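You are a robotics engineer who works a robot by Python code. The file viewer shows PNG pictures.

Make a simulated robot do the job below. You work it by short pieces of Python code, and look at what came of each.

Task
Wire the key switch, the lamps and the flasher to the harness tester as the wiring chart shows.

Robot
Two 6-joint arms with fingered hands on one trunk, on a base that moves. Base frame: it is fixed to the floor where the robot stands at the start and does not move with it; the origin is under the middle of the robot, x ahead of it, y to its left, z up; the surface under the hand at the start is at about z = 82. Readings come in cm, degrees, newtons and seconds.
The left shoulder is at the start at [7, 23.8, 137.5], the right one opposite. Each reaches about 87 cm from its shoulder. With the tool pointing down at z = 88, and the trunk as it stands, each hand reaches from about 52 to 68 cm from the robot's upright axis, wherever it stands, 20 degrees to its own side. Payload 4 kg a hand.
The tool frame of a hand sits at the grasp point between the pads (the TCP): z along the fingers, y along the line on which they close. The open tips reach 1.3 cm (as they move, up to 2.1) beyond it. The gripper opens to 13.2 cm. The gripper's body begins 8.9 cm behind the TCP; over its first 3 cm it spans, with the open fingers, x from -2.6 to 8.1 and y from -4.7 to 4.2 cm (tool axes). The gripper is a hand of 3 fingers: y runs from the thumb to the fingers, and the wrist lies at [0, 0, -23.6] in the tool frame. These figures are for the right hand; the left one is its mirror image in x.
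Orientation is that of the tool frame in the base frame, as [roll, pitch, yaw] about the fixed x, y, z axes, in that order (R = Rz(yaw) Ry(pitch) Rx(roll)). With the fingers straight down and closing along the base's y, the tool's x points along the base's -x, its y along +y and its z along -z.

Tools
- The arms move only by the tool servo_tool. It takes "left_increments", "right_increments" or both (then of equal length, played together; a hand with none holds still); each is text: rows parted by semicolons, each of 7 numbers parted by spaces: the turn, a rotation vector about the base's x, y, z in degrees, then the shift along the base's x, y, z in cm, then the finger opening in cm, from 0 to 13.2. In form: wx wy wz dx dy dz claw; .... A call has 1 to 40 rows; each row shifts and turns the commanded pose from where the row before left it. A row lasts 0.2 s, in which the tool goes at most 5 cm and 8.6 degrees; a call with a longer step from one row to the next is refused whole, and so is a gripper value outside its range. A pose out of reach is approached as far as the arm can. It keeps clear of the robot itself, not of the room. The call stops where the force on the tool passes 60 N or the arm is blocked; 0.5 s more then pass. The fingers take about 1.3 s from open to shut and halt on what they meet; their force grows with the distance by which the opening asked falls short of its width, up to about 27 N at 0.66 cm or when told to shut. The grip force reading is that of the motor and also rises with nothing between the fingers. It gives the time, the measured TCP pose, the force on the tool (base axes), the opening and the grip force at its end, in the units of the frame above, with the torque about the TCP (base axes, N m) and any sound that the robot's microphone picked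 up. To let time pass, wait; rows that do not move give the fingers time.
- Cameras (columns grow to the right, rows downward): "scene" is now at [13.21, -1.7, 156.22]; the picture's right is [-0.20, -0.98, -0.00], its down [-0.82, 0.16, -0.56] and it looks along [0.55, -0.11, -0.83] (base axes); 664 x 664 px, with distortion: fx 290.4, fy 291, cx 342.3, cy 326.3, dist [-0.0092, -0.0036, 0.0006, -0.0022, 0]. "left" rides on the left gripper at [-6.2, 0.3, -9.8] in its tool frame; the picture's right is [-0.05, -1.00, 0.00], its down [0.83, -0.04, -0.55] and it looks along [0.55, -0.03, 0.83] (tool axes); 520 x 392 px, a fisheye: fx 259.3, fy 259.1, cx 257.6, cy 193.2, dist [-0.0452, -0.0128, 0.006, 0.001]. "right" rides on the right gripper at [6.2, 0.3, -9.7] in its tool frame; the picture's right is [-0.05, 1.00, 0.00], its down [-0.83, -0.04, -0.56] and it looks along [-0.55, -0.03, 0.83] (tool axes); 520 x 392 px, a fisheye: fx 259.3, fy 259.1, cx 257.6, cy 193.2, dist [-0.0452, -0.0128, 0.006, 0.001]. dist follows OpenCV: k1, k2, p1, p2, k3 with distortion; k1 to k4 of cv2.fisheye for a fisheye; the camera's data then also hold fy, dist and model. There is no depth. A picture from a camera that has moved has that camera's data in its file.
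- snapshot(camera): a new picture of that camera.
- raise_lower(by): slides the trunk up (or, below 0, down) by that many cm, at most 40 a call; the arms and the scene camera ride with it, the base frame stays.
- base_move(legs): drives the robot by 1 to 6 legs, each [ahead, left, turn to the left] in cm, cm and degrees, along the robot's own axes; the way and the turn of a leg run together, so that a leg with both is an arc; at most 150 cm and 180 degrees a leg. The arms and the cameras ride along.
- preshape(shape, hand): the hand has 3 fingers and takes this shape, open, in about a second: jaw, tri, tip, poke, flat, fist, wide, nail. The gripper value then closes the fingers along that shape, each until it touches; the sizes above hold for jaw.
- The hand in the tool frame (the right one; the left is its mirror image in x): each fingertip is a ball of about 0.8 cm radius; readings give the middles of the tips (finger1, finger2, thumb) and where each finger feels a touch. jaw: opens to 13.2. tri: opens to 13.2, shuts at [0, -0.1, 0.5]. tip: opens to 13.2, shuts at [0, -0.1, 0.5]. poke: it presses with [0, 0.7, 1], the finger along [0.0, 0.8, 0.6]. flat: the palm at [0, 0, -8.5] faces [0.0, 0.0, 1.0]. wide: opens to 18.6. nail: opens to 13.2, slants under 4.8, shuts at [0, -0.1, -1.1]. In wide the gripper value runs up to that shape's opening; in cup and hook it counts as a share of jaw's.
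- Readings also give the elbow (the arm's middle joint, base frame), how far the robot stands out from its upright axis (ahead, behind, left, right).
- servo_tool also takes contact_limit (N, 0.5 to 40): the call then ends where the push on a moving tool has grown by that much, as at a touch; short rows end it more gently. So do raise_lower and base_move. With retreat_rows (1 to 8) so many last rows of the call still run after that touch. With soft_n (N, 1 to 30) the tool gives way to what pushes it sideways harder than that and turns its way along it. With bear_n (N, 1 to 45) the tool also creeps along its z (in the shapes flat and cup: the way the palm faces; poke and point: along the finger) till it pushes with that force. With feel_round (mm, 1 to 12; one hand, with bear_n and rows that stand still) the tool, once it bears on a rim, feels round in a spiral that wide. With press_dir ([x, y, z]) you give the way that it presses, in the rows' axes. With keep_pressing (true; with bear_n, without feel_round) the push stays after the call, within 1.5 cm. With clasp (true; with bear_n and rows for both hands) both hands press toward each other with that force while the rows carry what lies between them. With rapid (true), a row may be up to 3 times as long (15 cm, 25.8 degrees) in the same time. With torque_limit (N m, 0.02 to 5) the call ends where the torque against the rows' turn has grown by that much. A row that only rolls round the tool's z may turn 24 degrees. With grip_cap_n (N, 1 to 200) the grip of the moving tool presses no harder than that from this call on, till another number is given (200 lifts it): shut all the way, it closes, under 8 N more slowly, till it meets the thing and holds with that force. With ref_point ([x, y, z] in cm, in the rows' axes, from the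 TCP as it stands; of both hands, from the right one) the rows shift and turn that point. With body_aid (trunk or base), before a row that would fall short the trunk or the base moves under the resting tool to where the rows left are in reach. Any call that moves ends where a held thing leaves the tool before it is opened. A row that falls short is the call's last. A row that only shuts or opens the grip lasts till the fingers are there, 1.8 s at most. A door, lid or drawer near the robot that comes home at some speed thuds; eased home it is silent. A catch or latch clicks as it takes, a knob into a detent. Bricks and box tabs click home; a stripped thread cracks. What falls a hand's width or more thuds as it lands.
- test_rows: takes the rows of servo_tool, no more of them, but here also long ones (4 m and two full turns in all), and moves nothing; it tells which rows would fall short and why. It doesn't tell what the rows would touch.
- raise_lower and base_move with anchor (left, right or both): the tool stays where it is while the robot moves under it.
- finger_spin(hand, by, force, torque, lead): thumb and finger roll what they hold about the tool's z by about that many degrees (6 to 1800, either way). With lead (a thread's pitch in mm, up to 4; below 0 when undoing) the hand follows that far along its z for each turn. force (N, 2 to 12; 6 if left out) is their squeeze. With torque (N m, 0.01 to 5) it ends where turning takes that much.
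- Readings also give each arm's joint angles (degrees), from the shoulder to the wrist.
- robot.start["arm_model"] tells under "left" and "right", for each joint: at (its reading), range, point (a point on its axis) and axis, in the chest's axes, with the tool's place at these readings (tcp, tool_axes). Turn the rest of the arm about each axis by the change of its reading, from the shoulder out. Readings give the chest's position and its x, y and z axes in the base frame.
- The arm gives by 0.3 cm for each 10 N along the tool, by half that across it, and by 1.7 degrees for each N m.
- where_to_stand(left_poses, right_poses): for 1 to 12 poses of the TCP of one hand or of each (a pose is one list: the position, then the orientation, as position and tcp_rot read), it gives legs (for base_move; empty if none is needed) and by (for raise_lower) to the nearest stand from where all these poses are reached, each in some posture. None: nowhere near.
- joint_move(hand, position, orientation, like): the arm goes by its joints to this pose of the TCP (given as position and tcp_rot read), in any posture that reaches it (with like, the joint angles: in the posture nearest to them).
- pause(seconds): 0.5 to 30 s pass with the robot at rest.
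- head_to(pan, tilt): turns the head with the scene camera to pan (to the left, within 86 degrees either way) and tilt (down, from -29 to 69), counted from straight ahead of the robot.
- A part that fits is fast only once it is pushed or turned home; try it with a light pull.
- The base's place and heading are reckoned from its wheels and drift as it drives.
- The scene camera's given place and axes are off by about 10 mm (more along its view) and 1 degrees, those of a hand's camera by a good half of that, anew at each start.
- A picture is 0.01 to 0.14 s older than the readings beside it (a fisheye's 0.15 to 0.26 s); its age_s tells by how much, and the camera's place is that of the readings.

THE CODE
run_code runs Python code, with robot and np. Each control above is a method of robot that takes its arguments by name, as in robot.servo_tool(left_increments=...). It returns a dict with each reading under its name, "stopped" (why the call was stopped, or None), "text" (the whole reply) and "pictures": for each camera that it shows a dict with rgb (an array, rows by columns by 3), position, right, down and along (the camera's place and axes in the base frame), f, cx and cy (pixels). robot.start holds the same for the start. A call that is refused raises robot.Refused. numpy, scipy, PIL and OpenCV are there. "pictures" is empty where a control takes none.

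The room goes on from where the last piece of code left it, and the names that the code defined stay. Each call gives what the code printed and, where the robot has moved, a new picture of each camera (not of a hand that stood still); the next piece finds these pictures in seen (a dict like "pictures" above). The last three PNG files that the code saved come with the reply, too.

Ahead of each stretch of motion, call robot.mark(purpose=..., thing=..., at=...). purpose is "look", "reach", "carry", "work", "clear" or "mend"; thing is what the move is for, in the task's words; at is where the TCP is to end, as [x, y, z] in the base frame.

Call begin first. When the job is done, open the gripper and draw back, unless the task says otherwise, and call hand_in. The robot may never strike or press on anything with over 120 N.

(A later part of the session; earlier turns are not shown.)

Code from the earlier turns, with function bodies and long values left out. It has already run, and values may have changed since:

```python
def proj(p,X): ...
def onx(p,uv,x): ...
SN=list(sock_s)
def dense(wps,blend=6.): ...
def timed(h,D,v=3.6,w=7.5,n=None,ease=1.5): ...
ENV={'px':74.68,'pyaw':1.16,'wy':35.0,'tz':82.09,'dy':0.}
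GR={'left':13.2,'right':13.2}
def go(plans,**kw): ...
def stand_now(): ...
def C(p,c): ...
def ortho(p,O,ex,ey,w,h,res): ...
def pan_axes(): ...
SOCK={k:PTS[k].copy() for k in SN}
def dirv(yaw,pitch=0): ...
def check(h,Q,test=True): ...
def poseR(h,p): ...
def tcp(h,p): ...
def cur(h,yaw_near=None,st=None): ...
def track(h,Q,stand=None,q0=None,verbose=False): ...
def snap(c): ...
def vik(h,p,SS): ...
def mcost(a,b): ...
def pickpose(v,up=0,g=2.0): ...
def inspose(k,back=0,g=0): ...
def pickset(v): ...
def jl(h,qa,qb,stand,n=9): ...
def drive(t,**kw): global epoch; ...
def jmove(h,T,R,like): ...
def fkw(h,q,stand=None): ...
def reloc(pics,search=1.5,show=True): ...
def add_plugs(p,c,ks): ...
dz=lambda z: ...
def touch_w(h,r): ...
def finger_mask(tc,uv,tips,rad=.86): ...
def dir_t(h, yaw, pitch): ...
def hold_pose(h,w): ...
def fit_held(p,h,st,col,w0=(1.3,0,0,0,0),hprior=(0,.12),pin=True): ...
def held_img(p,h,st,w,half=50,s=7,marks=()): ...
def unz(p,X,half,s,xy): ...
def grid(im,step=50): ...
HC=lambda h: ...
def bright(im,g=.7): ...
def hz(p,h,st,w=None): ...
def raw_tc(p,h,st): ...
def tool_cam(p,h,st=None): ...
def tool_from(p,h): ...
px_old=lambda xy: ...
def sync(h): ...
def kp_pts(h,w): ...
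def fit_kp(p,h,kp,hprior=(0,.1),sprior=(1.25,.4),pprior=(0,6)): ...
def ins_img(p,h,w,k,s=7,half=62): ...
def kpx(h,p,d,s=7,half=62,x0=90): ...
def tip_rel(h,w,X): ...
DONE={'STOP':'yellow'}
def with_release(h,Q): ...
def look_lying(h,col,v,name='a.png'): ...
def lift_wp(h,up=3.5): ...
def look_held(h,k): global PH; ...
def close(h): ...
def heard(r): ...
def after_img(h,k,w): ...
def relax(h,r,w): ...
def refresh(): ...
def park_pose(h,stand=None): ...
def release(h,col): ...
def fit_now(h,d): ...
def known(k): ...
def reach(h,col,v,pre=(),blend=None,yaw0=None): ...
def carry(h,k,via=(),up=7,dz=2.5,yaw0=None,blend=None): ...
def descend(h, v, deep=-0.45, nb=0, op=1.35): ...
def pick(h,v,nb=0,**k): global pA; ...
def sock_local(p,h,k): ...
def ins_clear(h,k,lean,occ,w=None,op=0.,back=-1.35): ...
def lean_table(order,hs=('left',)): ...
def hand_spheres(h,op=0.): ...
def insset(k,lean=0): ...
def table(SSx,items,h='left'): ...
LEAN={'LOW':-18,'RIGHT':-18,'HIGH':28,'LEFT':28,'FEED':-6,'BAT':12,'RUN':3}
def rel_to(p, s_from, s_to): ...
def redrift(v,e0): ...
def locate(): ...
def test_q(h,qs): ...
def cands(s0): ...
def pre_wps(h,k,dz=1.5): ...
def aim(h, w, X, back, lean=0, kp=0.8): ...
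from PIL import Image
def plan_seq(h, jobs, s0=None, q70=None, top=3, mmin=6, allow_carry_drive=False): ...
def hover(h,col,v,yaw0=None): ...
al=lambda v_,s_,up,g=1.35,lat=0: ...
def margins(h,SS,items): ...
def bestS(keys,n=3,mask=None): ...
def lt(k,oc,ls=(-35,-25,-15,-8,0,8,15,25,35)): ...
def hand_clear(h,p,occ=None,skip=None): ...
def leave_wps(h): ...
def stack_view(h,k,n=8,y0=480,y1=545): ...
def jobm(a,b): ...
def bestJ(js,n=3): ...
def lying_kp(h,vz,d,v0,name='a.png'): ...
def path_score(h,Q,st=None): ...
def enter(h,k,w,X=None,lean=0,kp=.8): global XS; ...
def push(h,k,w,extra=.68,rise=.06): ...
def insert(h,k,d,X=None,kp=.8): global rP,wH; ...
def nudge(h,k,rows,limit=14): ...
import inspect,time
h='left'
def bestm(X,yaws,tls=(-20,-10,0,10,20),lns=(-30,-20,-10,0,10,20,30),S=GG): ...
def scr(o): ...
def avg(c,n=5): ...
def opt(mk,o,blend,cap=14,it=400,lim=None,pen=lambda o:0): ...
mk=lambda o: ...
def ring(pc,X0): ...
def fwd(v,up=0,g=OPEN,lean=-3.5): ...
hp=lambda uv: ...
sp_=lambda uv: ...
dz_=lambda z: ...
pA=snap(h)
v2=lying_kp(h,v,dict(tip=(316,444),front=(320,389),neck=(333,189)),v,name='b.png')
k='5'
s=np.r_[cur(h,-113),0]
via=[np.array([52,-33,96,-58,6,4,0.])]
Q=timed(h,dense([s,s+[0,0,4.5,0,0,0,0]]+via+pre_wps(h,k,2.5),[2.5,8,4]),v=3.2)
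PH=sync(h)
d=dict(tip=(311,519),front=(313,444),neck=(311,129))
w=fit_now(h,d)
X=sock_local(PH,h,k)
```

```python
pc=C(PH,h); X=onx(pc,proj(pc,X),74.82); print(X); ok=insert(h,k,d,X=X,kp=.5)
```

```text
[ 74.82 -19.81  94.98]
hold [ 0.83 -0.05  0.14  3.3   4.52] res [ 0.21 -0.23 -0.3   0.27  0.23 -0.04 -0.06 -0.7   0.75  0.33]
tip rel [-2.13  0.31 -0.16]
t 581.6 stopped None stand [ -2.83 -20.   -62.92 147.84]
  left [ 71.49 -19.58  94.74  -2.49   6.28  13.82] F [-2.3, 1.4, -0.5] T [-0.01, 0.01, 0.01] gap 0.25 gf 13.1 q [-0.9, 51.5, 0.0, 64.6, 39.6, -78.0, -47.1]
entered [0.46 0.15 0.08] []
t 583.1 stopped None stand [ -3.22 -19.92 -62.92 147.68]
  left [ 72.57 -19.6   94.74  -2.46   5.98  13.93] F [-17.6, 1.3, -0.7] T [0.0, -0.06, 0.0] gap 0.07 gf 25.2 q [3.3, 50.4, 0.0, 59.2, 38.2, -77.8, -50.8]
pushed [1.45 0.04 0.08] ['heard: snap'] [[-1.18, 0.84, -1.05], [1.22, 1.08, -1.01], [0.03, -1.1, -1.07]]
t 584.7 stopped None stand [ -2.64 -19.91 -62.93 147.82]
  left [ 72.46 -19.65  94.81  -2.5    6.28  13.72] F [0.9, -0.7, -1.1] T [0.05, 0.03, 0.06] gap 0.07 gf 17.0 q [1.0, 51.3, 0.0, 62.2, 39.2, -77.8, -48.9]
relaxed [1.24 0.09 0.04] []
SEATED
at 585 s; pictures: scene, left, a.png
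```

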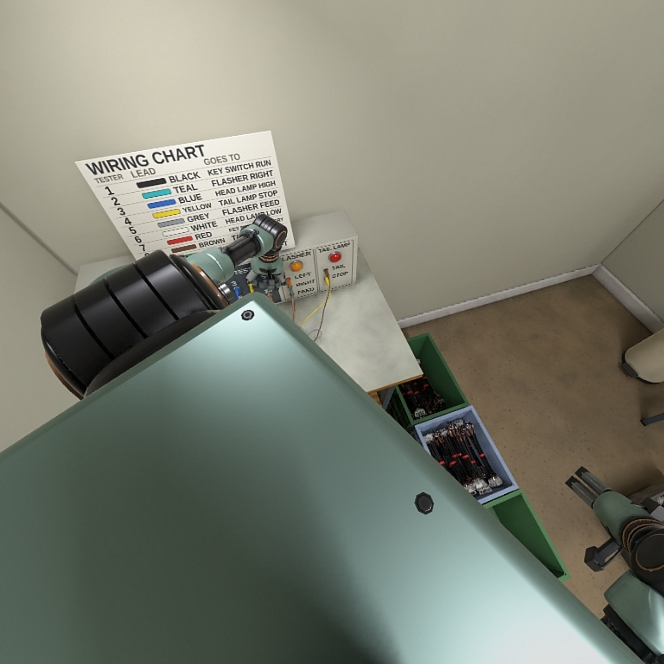

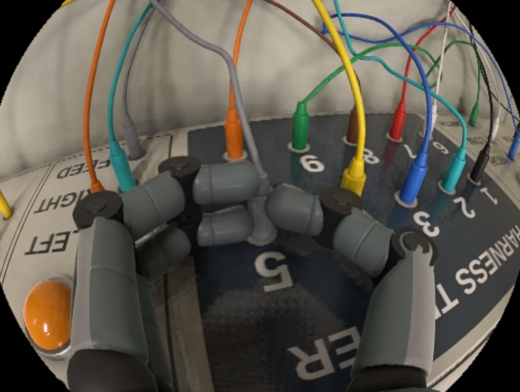

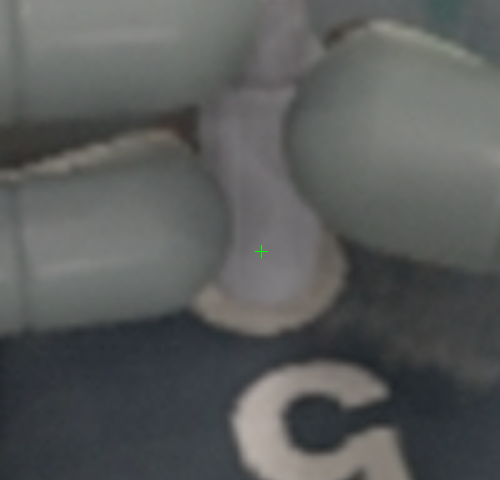

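```python
release(h,'grey'); S2=np.array(stand_now()); print(len(DONE),DONE)
p_=snap(h); tc=tool_cam(p_,h); n_=dirv(ENV['pyaw']); PX=np.array([SOCK[n]-n_*b for n in SN for b in(0,3)])
out=[]
for x in (42,46,50):
 for y in (-16,-10):
  for z in (98,103,108):
   for yw in (-10,0,10):
    for tl in (10,25,40,55):
        P=np.r_[x,y,z,yw,tl,0,4.5]; m=vik(h,P,S2[None])[0][0]
        if m<12: continue
        uv=proj(tc,(PX-tcp(h,P))@poseR(h,P)); rad=np.hypot(uv[:,0]-258,uv[:,1]-193)
        free=(rad<250)&(uv[:,1]>5)&(uv[:,1]<380)&(uv[:,1]<150+np.maximum(0,np.abs(uv[:,0]-260)-130)*.6)
        out.append((int(free.sum()),round(m),P.tolist()))
print(sorted(out,reverse=True)[:8])
```

```text
released [[-1.18, 1.59, -1.11], [1.12, 1.67, -1.02], [0.05, -1.81, -1.2]] []
20 {'STOP': 'yellow', 'TAIL': 'brown', '7': 'red', 'EARTH': 'green', 'FEED': 'grey', 'RIGHT': 'teal', '8': 'brown', '2': 'teal', '9': 'green', '6': 'white', '1': 'black', 'LOW': 'white', 'RUN': 'black', 'BAT': 'red', '10': 'orange', 'LEFT': 'orange', '3': 'blue', 'HIGH': 'blue', '4': 'yellow', '5': 'grey'}
[(40, 13, [50.0, -16.0, 103.0, 10.0, 55.0, 0.0, 4.5]), (24, 17, [50.0, -16.0, 98.0, 10.0, 55.0, 0.0, 4.5]), (22, 15, [46.0, -16.0, 98.0, 10.0, 55.0, 0.0, 4.5]), (21, 12, [42.0, -16.0, 98.0, 10.0, 55.0, 0.0, 4.5]), (5, 13, [50.0, -16.0, 98.0, 10.0, 40.0, 0.0, 4.5]), (1, 12, [46.0, -16.0, 98.0, 10.0, 40.0, 0.0, 4.5])]
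at 586 s; pictures: scene, left
```

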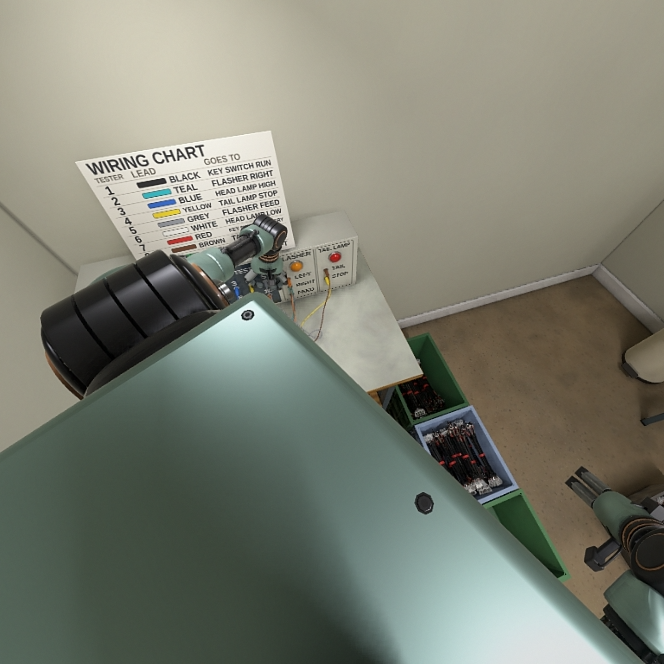

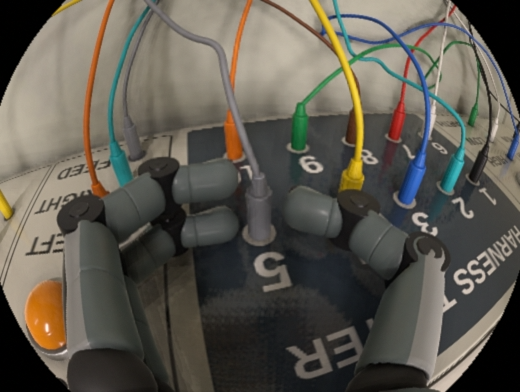

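```python
lw=leave_wps(h); s=np.r_[cur(h,0),GR[h]]
for Ee in ([50,-20,103,5,50,0,12],[51,-19,102,8,45,0,12],[50,-22,103,10,50,0,12],[52,-16,103,10,55,0,12],[50,-22,101,10,40,0,12]):
    Ee=np.array(Ee,float); Q=timed(h,dense([s]+lw+[np.r_[lw[1][:6]*.7+Ee[:6]*.3,3],Ee],[1.5,2,2]),v=3.6); print(Ee,track(h,Q),round(path_score(h,Q)))
```

```text
[ 50. -20. 103.   5.  50.   0.  12.] {'margin': 14.1, 'clear': (0.3, 'palm-/panel'), 'jump': 20, 'q': [-48, 28, 0, 130, -32, -80, 6], 'n': 10} -99
[ 51. -19. 102.   8.  45.   0.  12.] {'margin': 15.0, 'clear': (0.4, 'palm-/panel'), 'jump': 24, 'q': [-48, 39, 0, 129, -20, -83, 14], 'n': 9} -99
[ 50. -22. 103.  10.  50.   0.  12.] {'margin': 16.0, 'clear': (0.3, 'palm-/panel'), 'jump': 19, 'q': [-41, 21, 0, 128, -35, -84, 0], 'n': 10} 15
[ 52. -16. 103.  10.  55.   0.  12.] {'margin': -999.0, 'clear': (0.3, 'palm-/panel'), 'jump': 31, 'q': [-51, 34, 0, 127, -34, -82, 17], 'n': 11} -99
[ 50. -22. 101.  10.  40.   0.  12.] {'margin': 16.3, 'clear': (0.3, 'palm-/panel'), 'jump': 19, 'q': [-41, 32, 0, 128, -16, -86, 6], 'n': 9} 15
at 586 s; pictures: none, as the robot has not moved
```

```python
Ee=np.array([50,-22,103,10,48,0,12.]); Q=timed(h,dense([s]+lw+[np.r_[lw[1][:6]*.7+Ee[:6]*.3,3],Ee],[1.5,2,2]),v=3,w=6); assert check(h,Q)
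robot.mark(purpose='clear',thing='grey lead',at=tcp(h,Ee).tolist())
r=go({h:Q}); print(heard(r)); time.sleep(1); pF=avg(h,8); sF=avg('scene',8)
Image.fromarray(bright(pF['rgb'][::-1,::-1])).resize((1560,1176),Image.BICUBIC).save('a.png')
n_,ex_,ey_=pan_axes(); im,_=ortho(C(pF,h),[74.4,-11,92],ex_,ey_,84,26,.05); Image.fromarray(bright(im)).save('b.png')
```

```text
left {'margin': 15.2, 'clear': (0.2, 'palm-/panel'), 'jump': 15, 'q': [-41, 23, 0, 129, -31, -85, 1], 'n': 12}
t 589.3 stopped None stand [ -2.96 -19.89 -62.92 147.78]
  left [ 49.61 -21.95 102.99  10.25  47.9    0.13] F [0.7, -0.4, 0.3] T [-0.01, 0.0, -0.02] gap 12.03 gf 0.2 q [-41.4, 24.2, 0.0, 129.4, -30.1, -85.8, 2.0]
[]
at 589 s; pictures: scene, left, a.png, b.png
```

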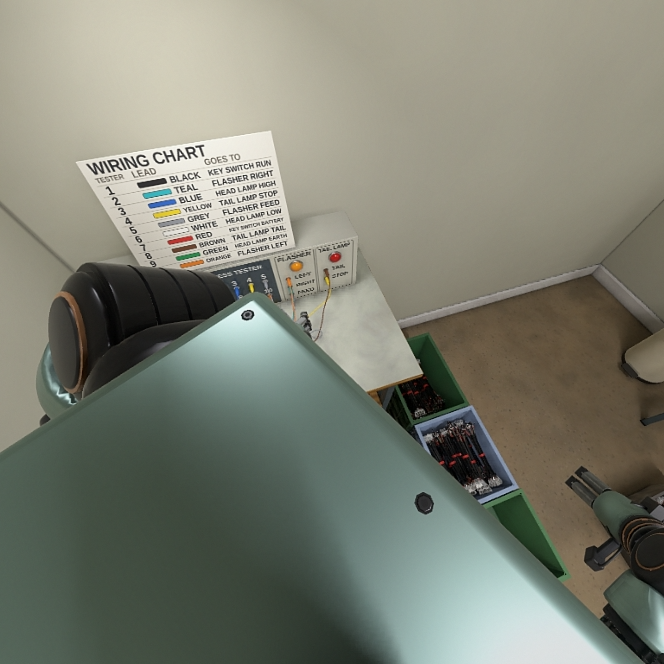

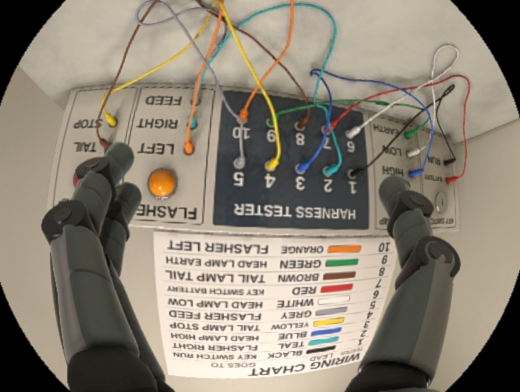

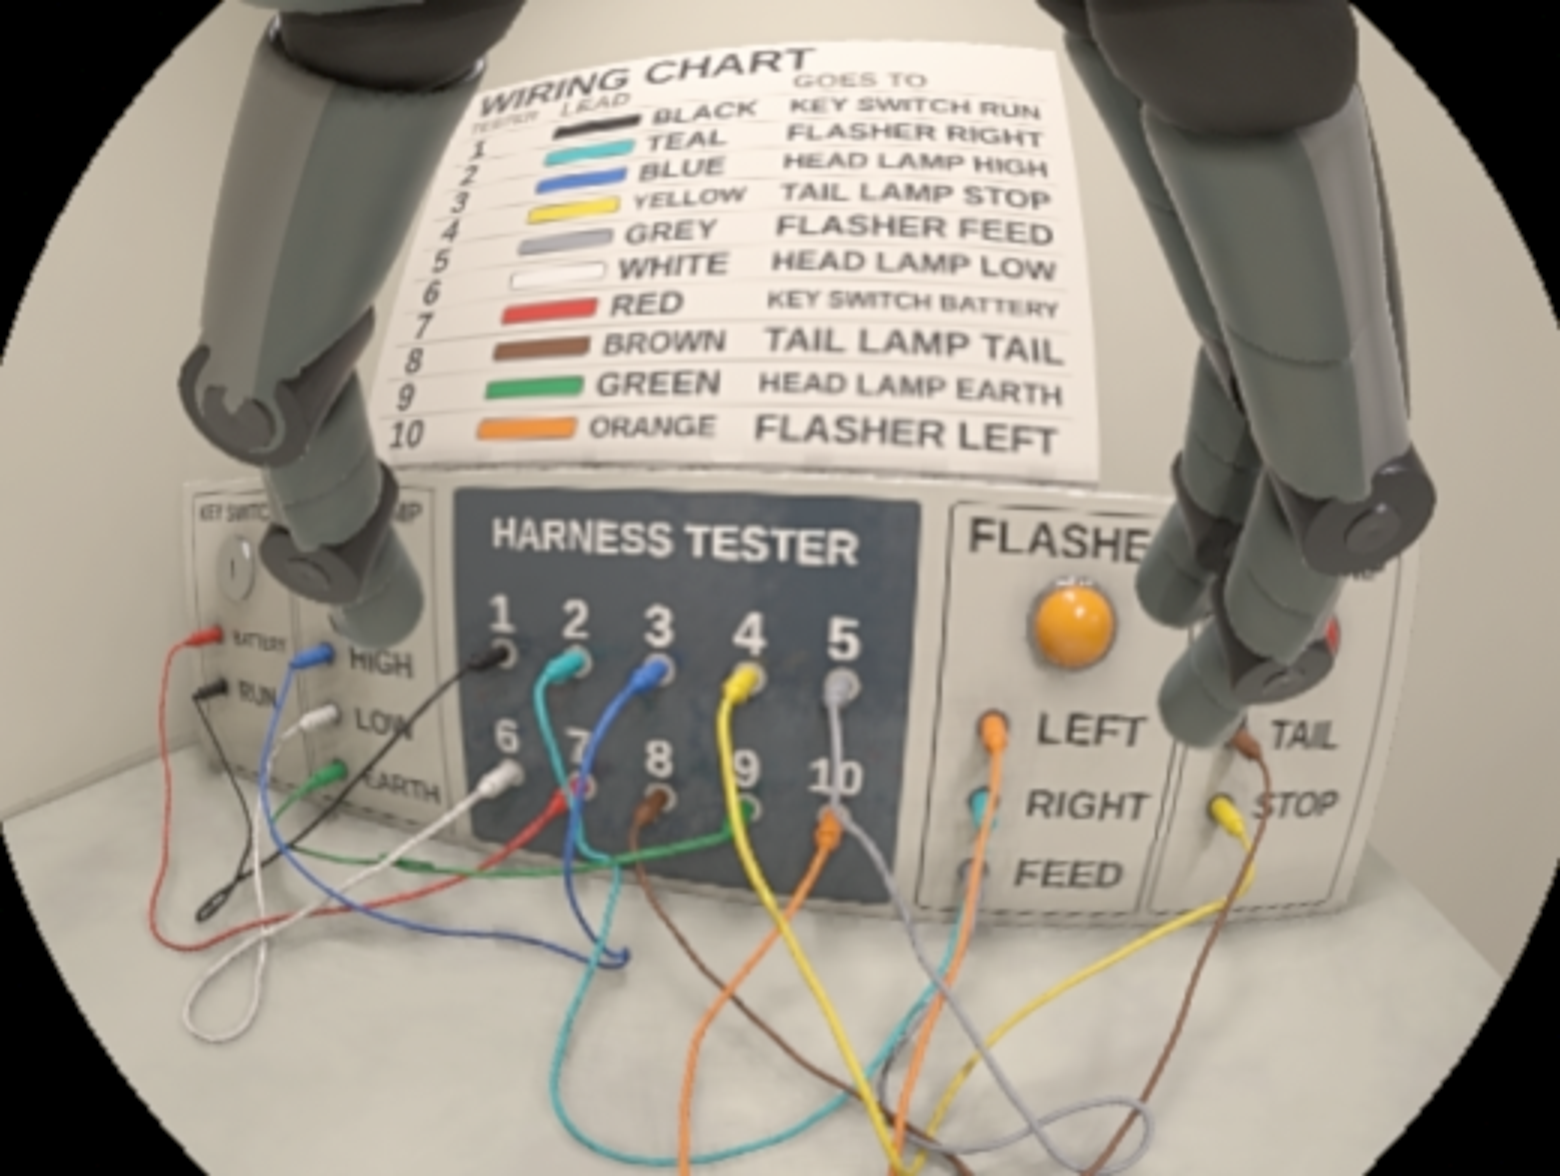

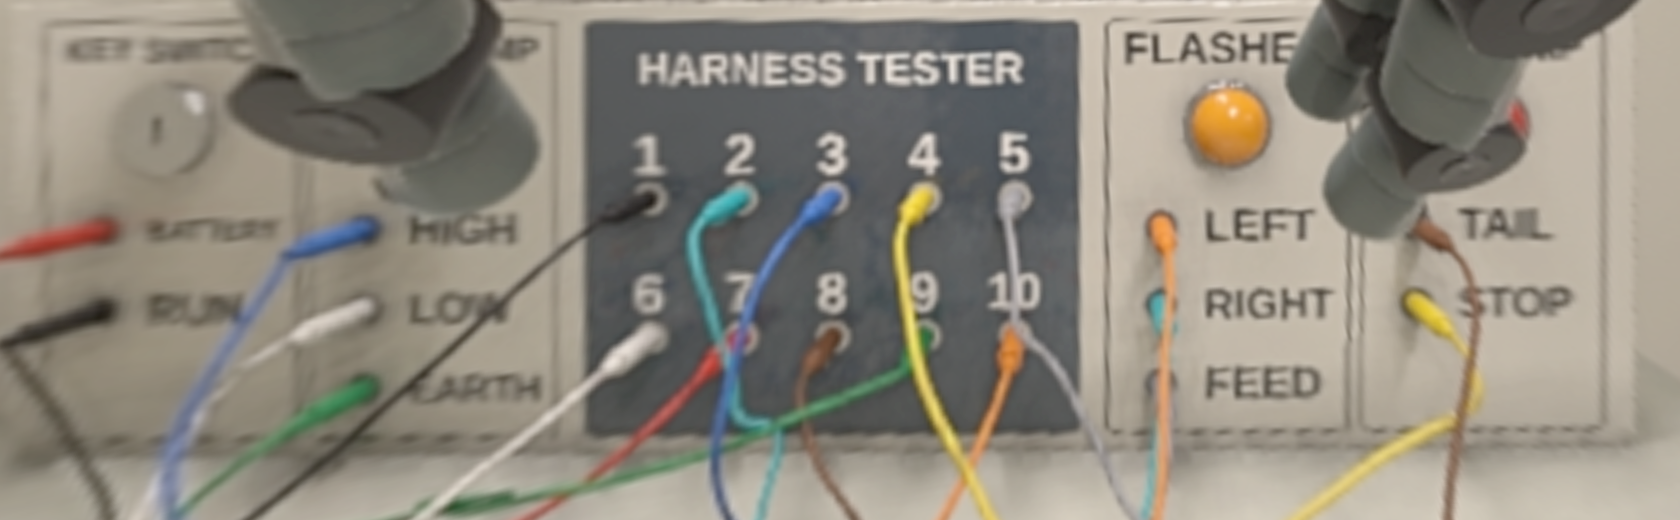

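Request:
hand_in()

```text
Handed in.
```

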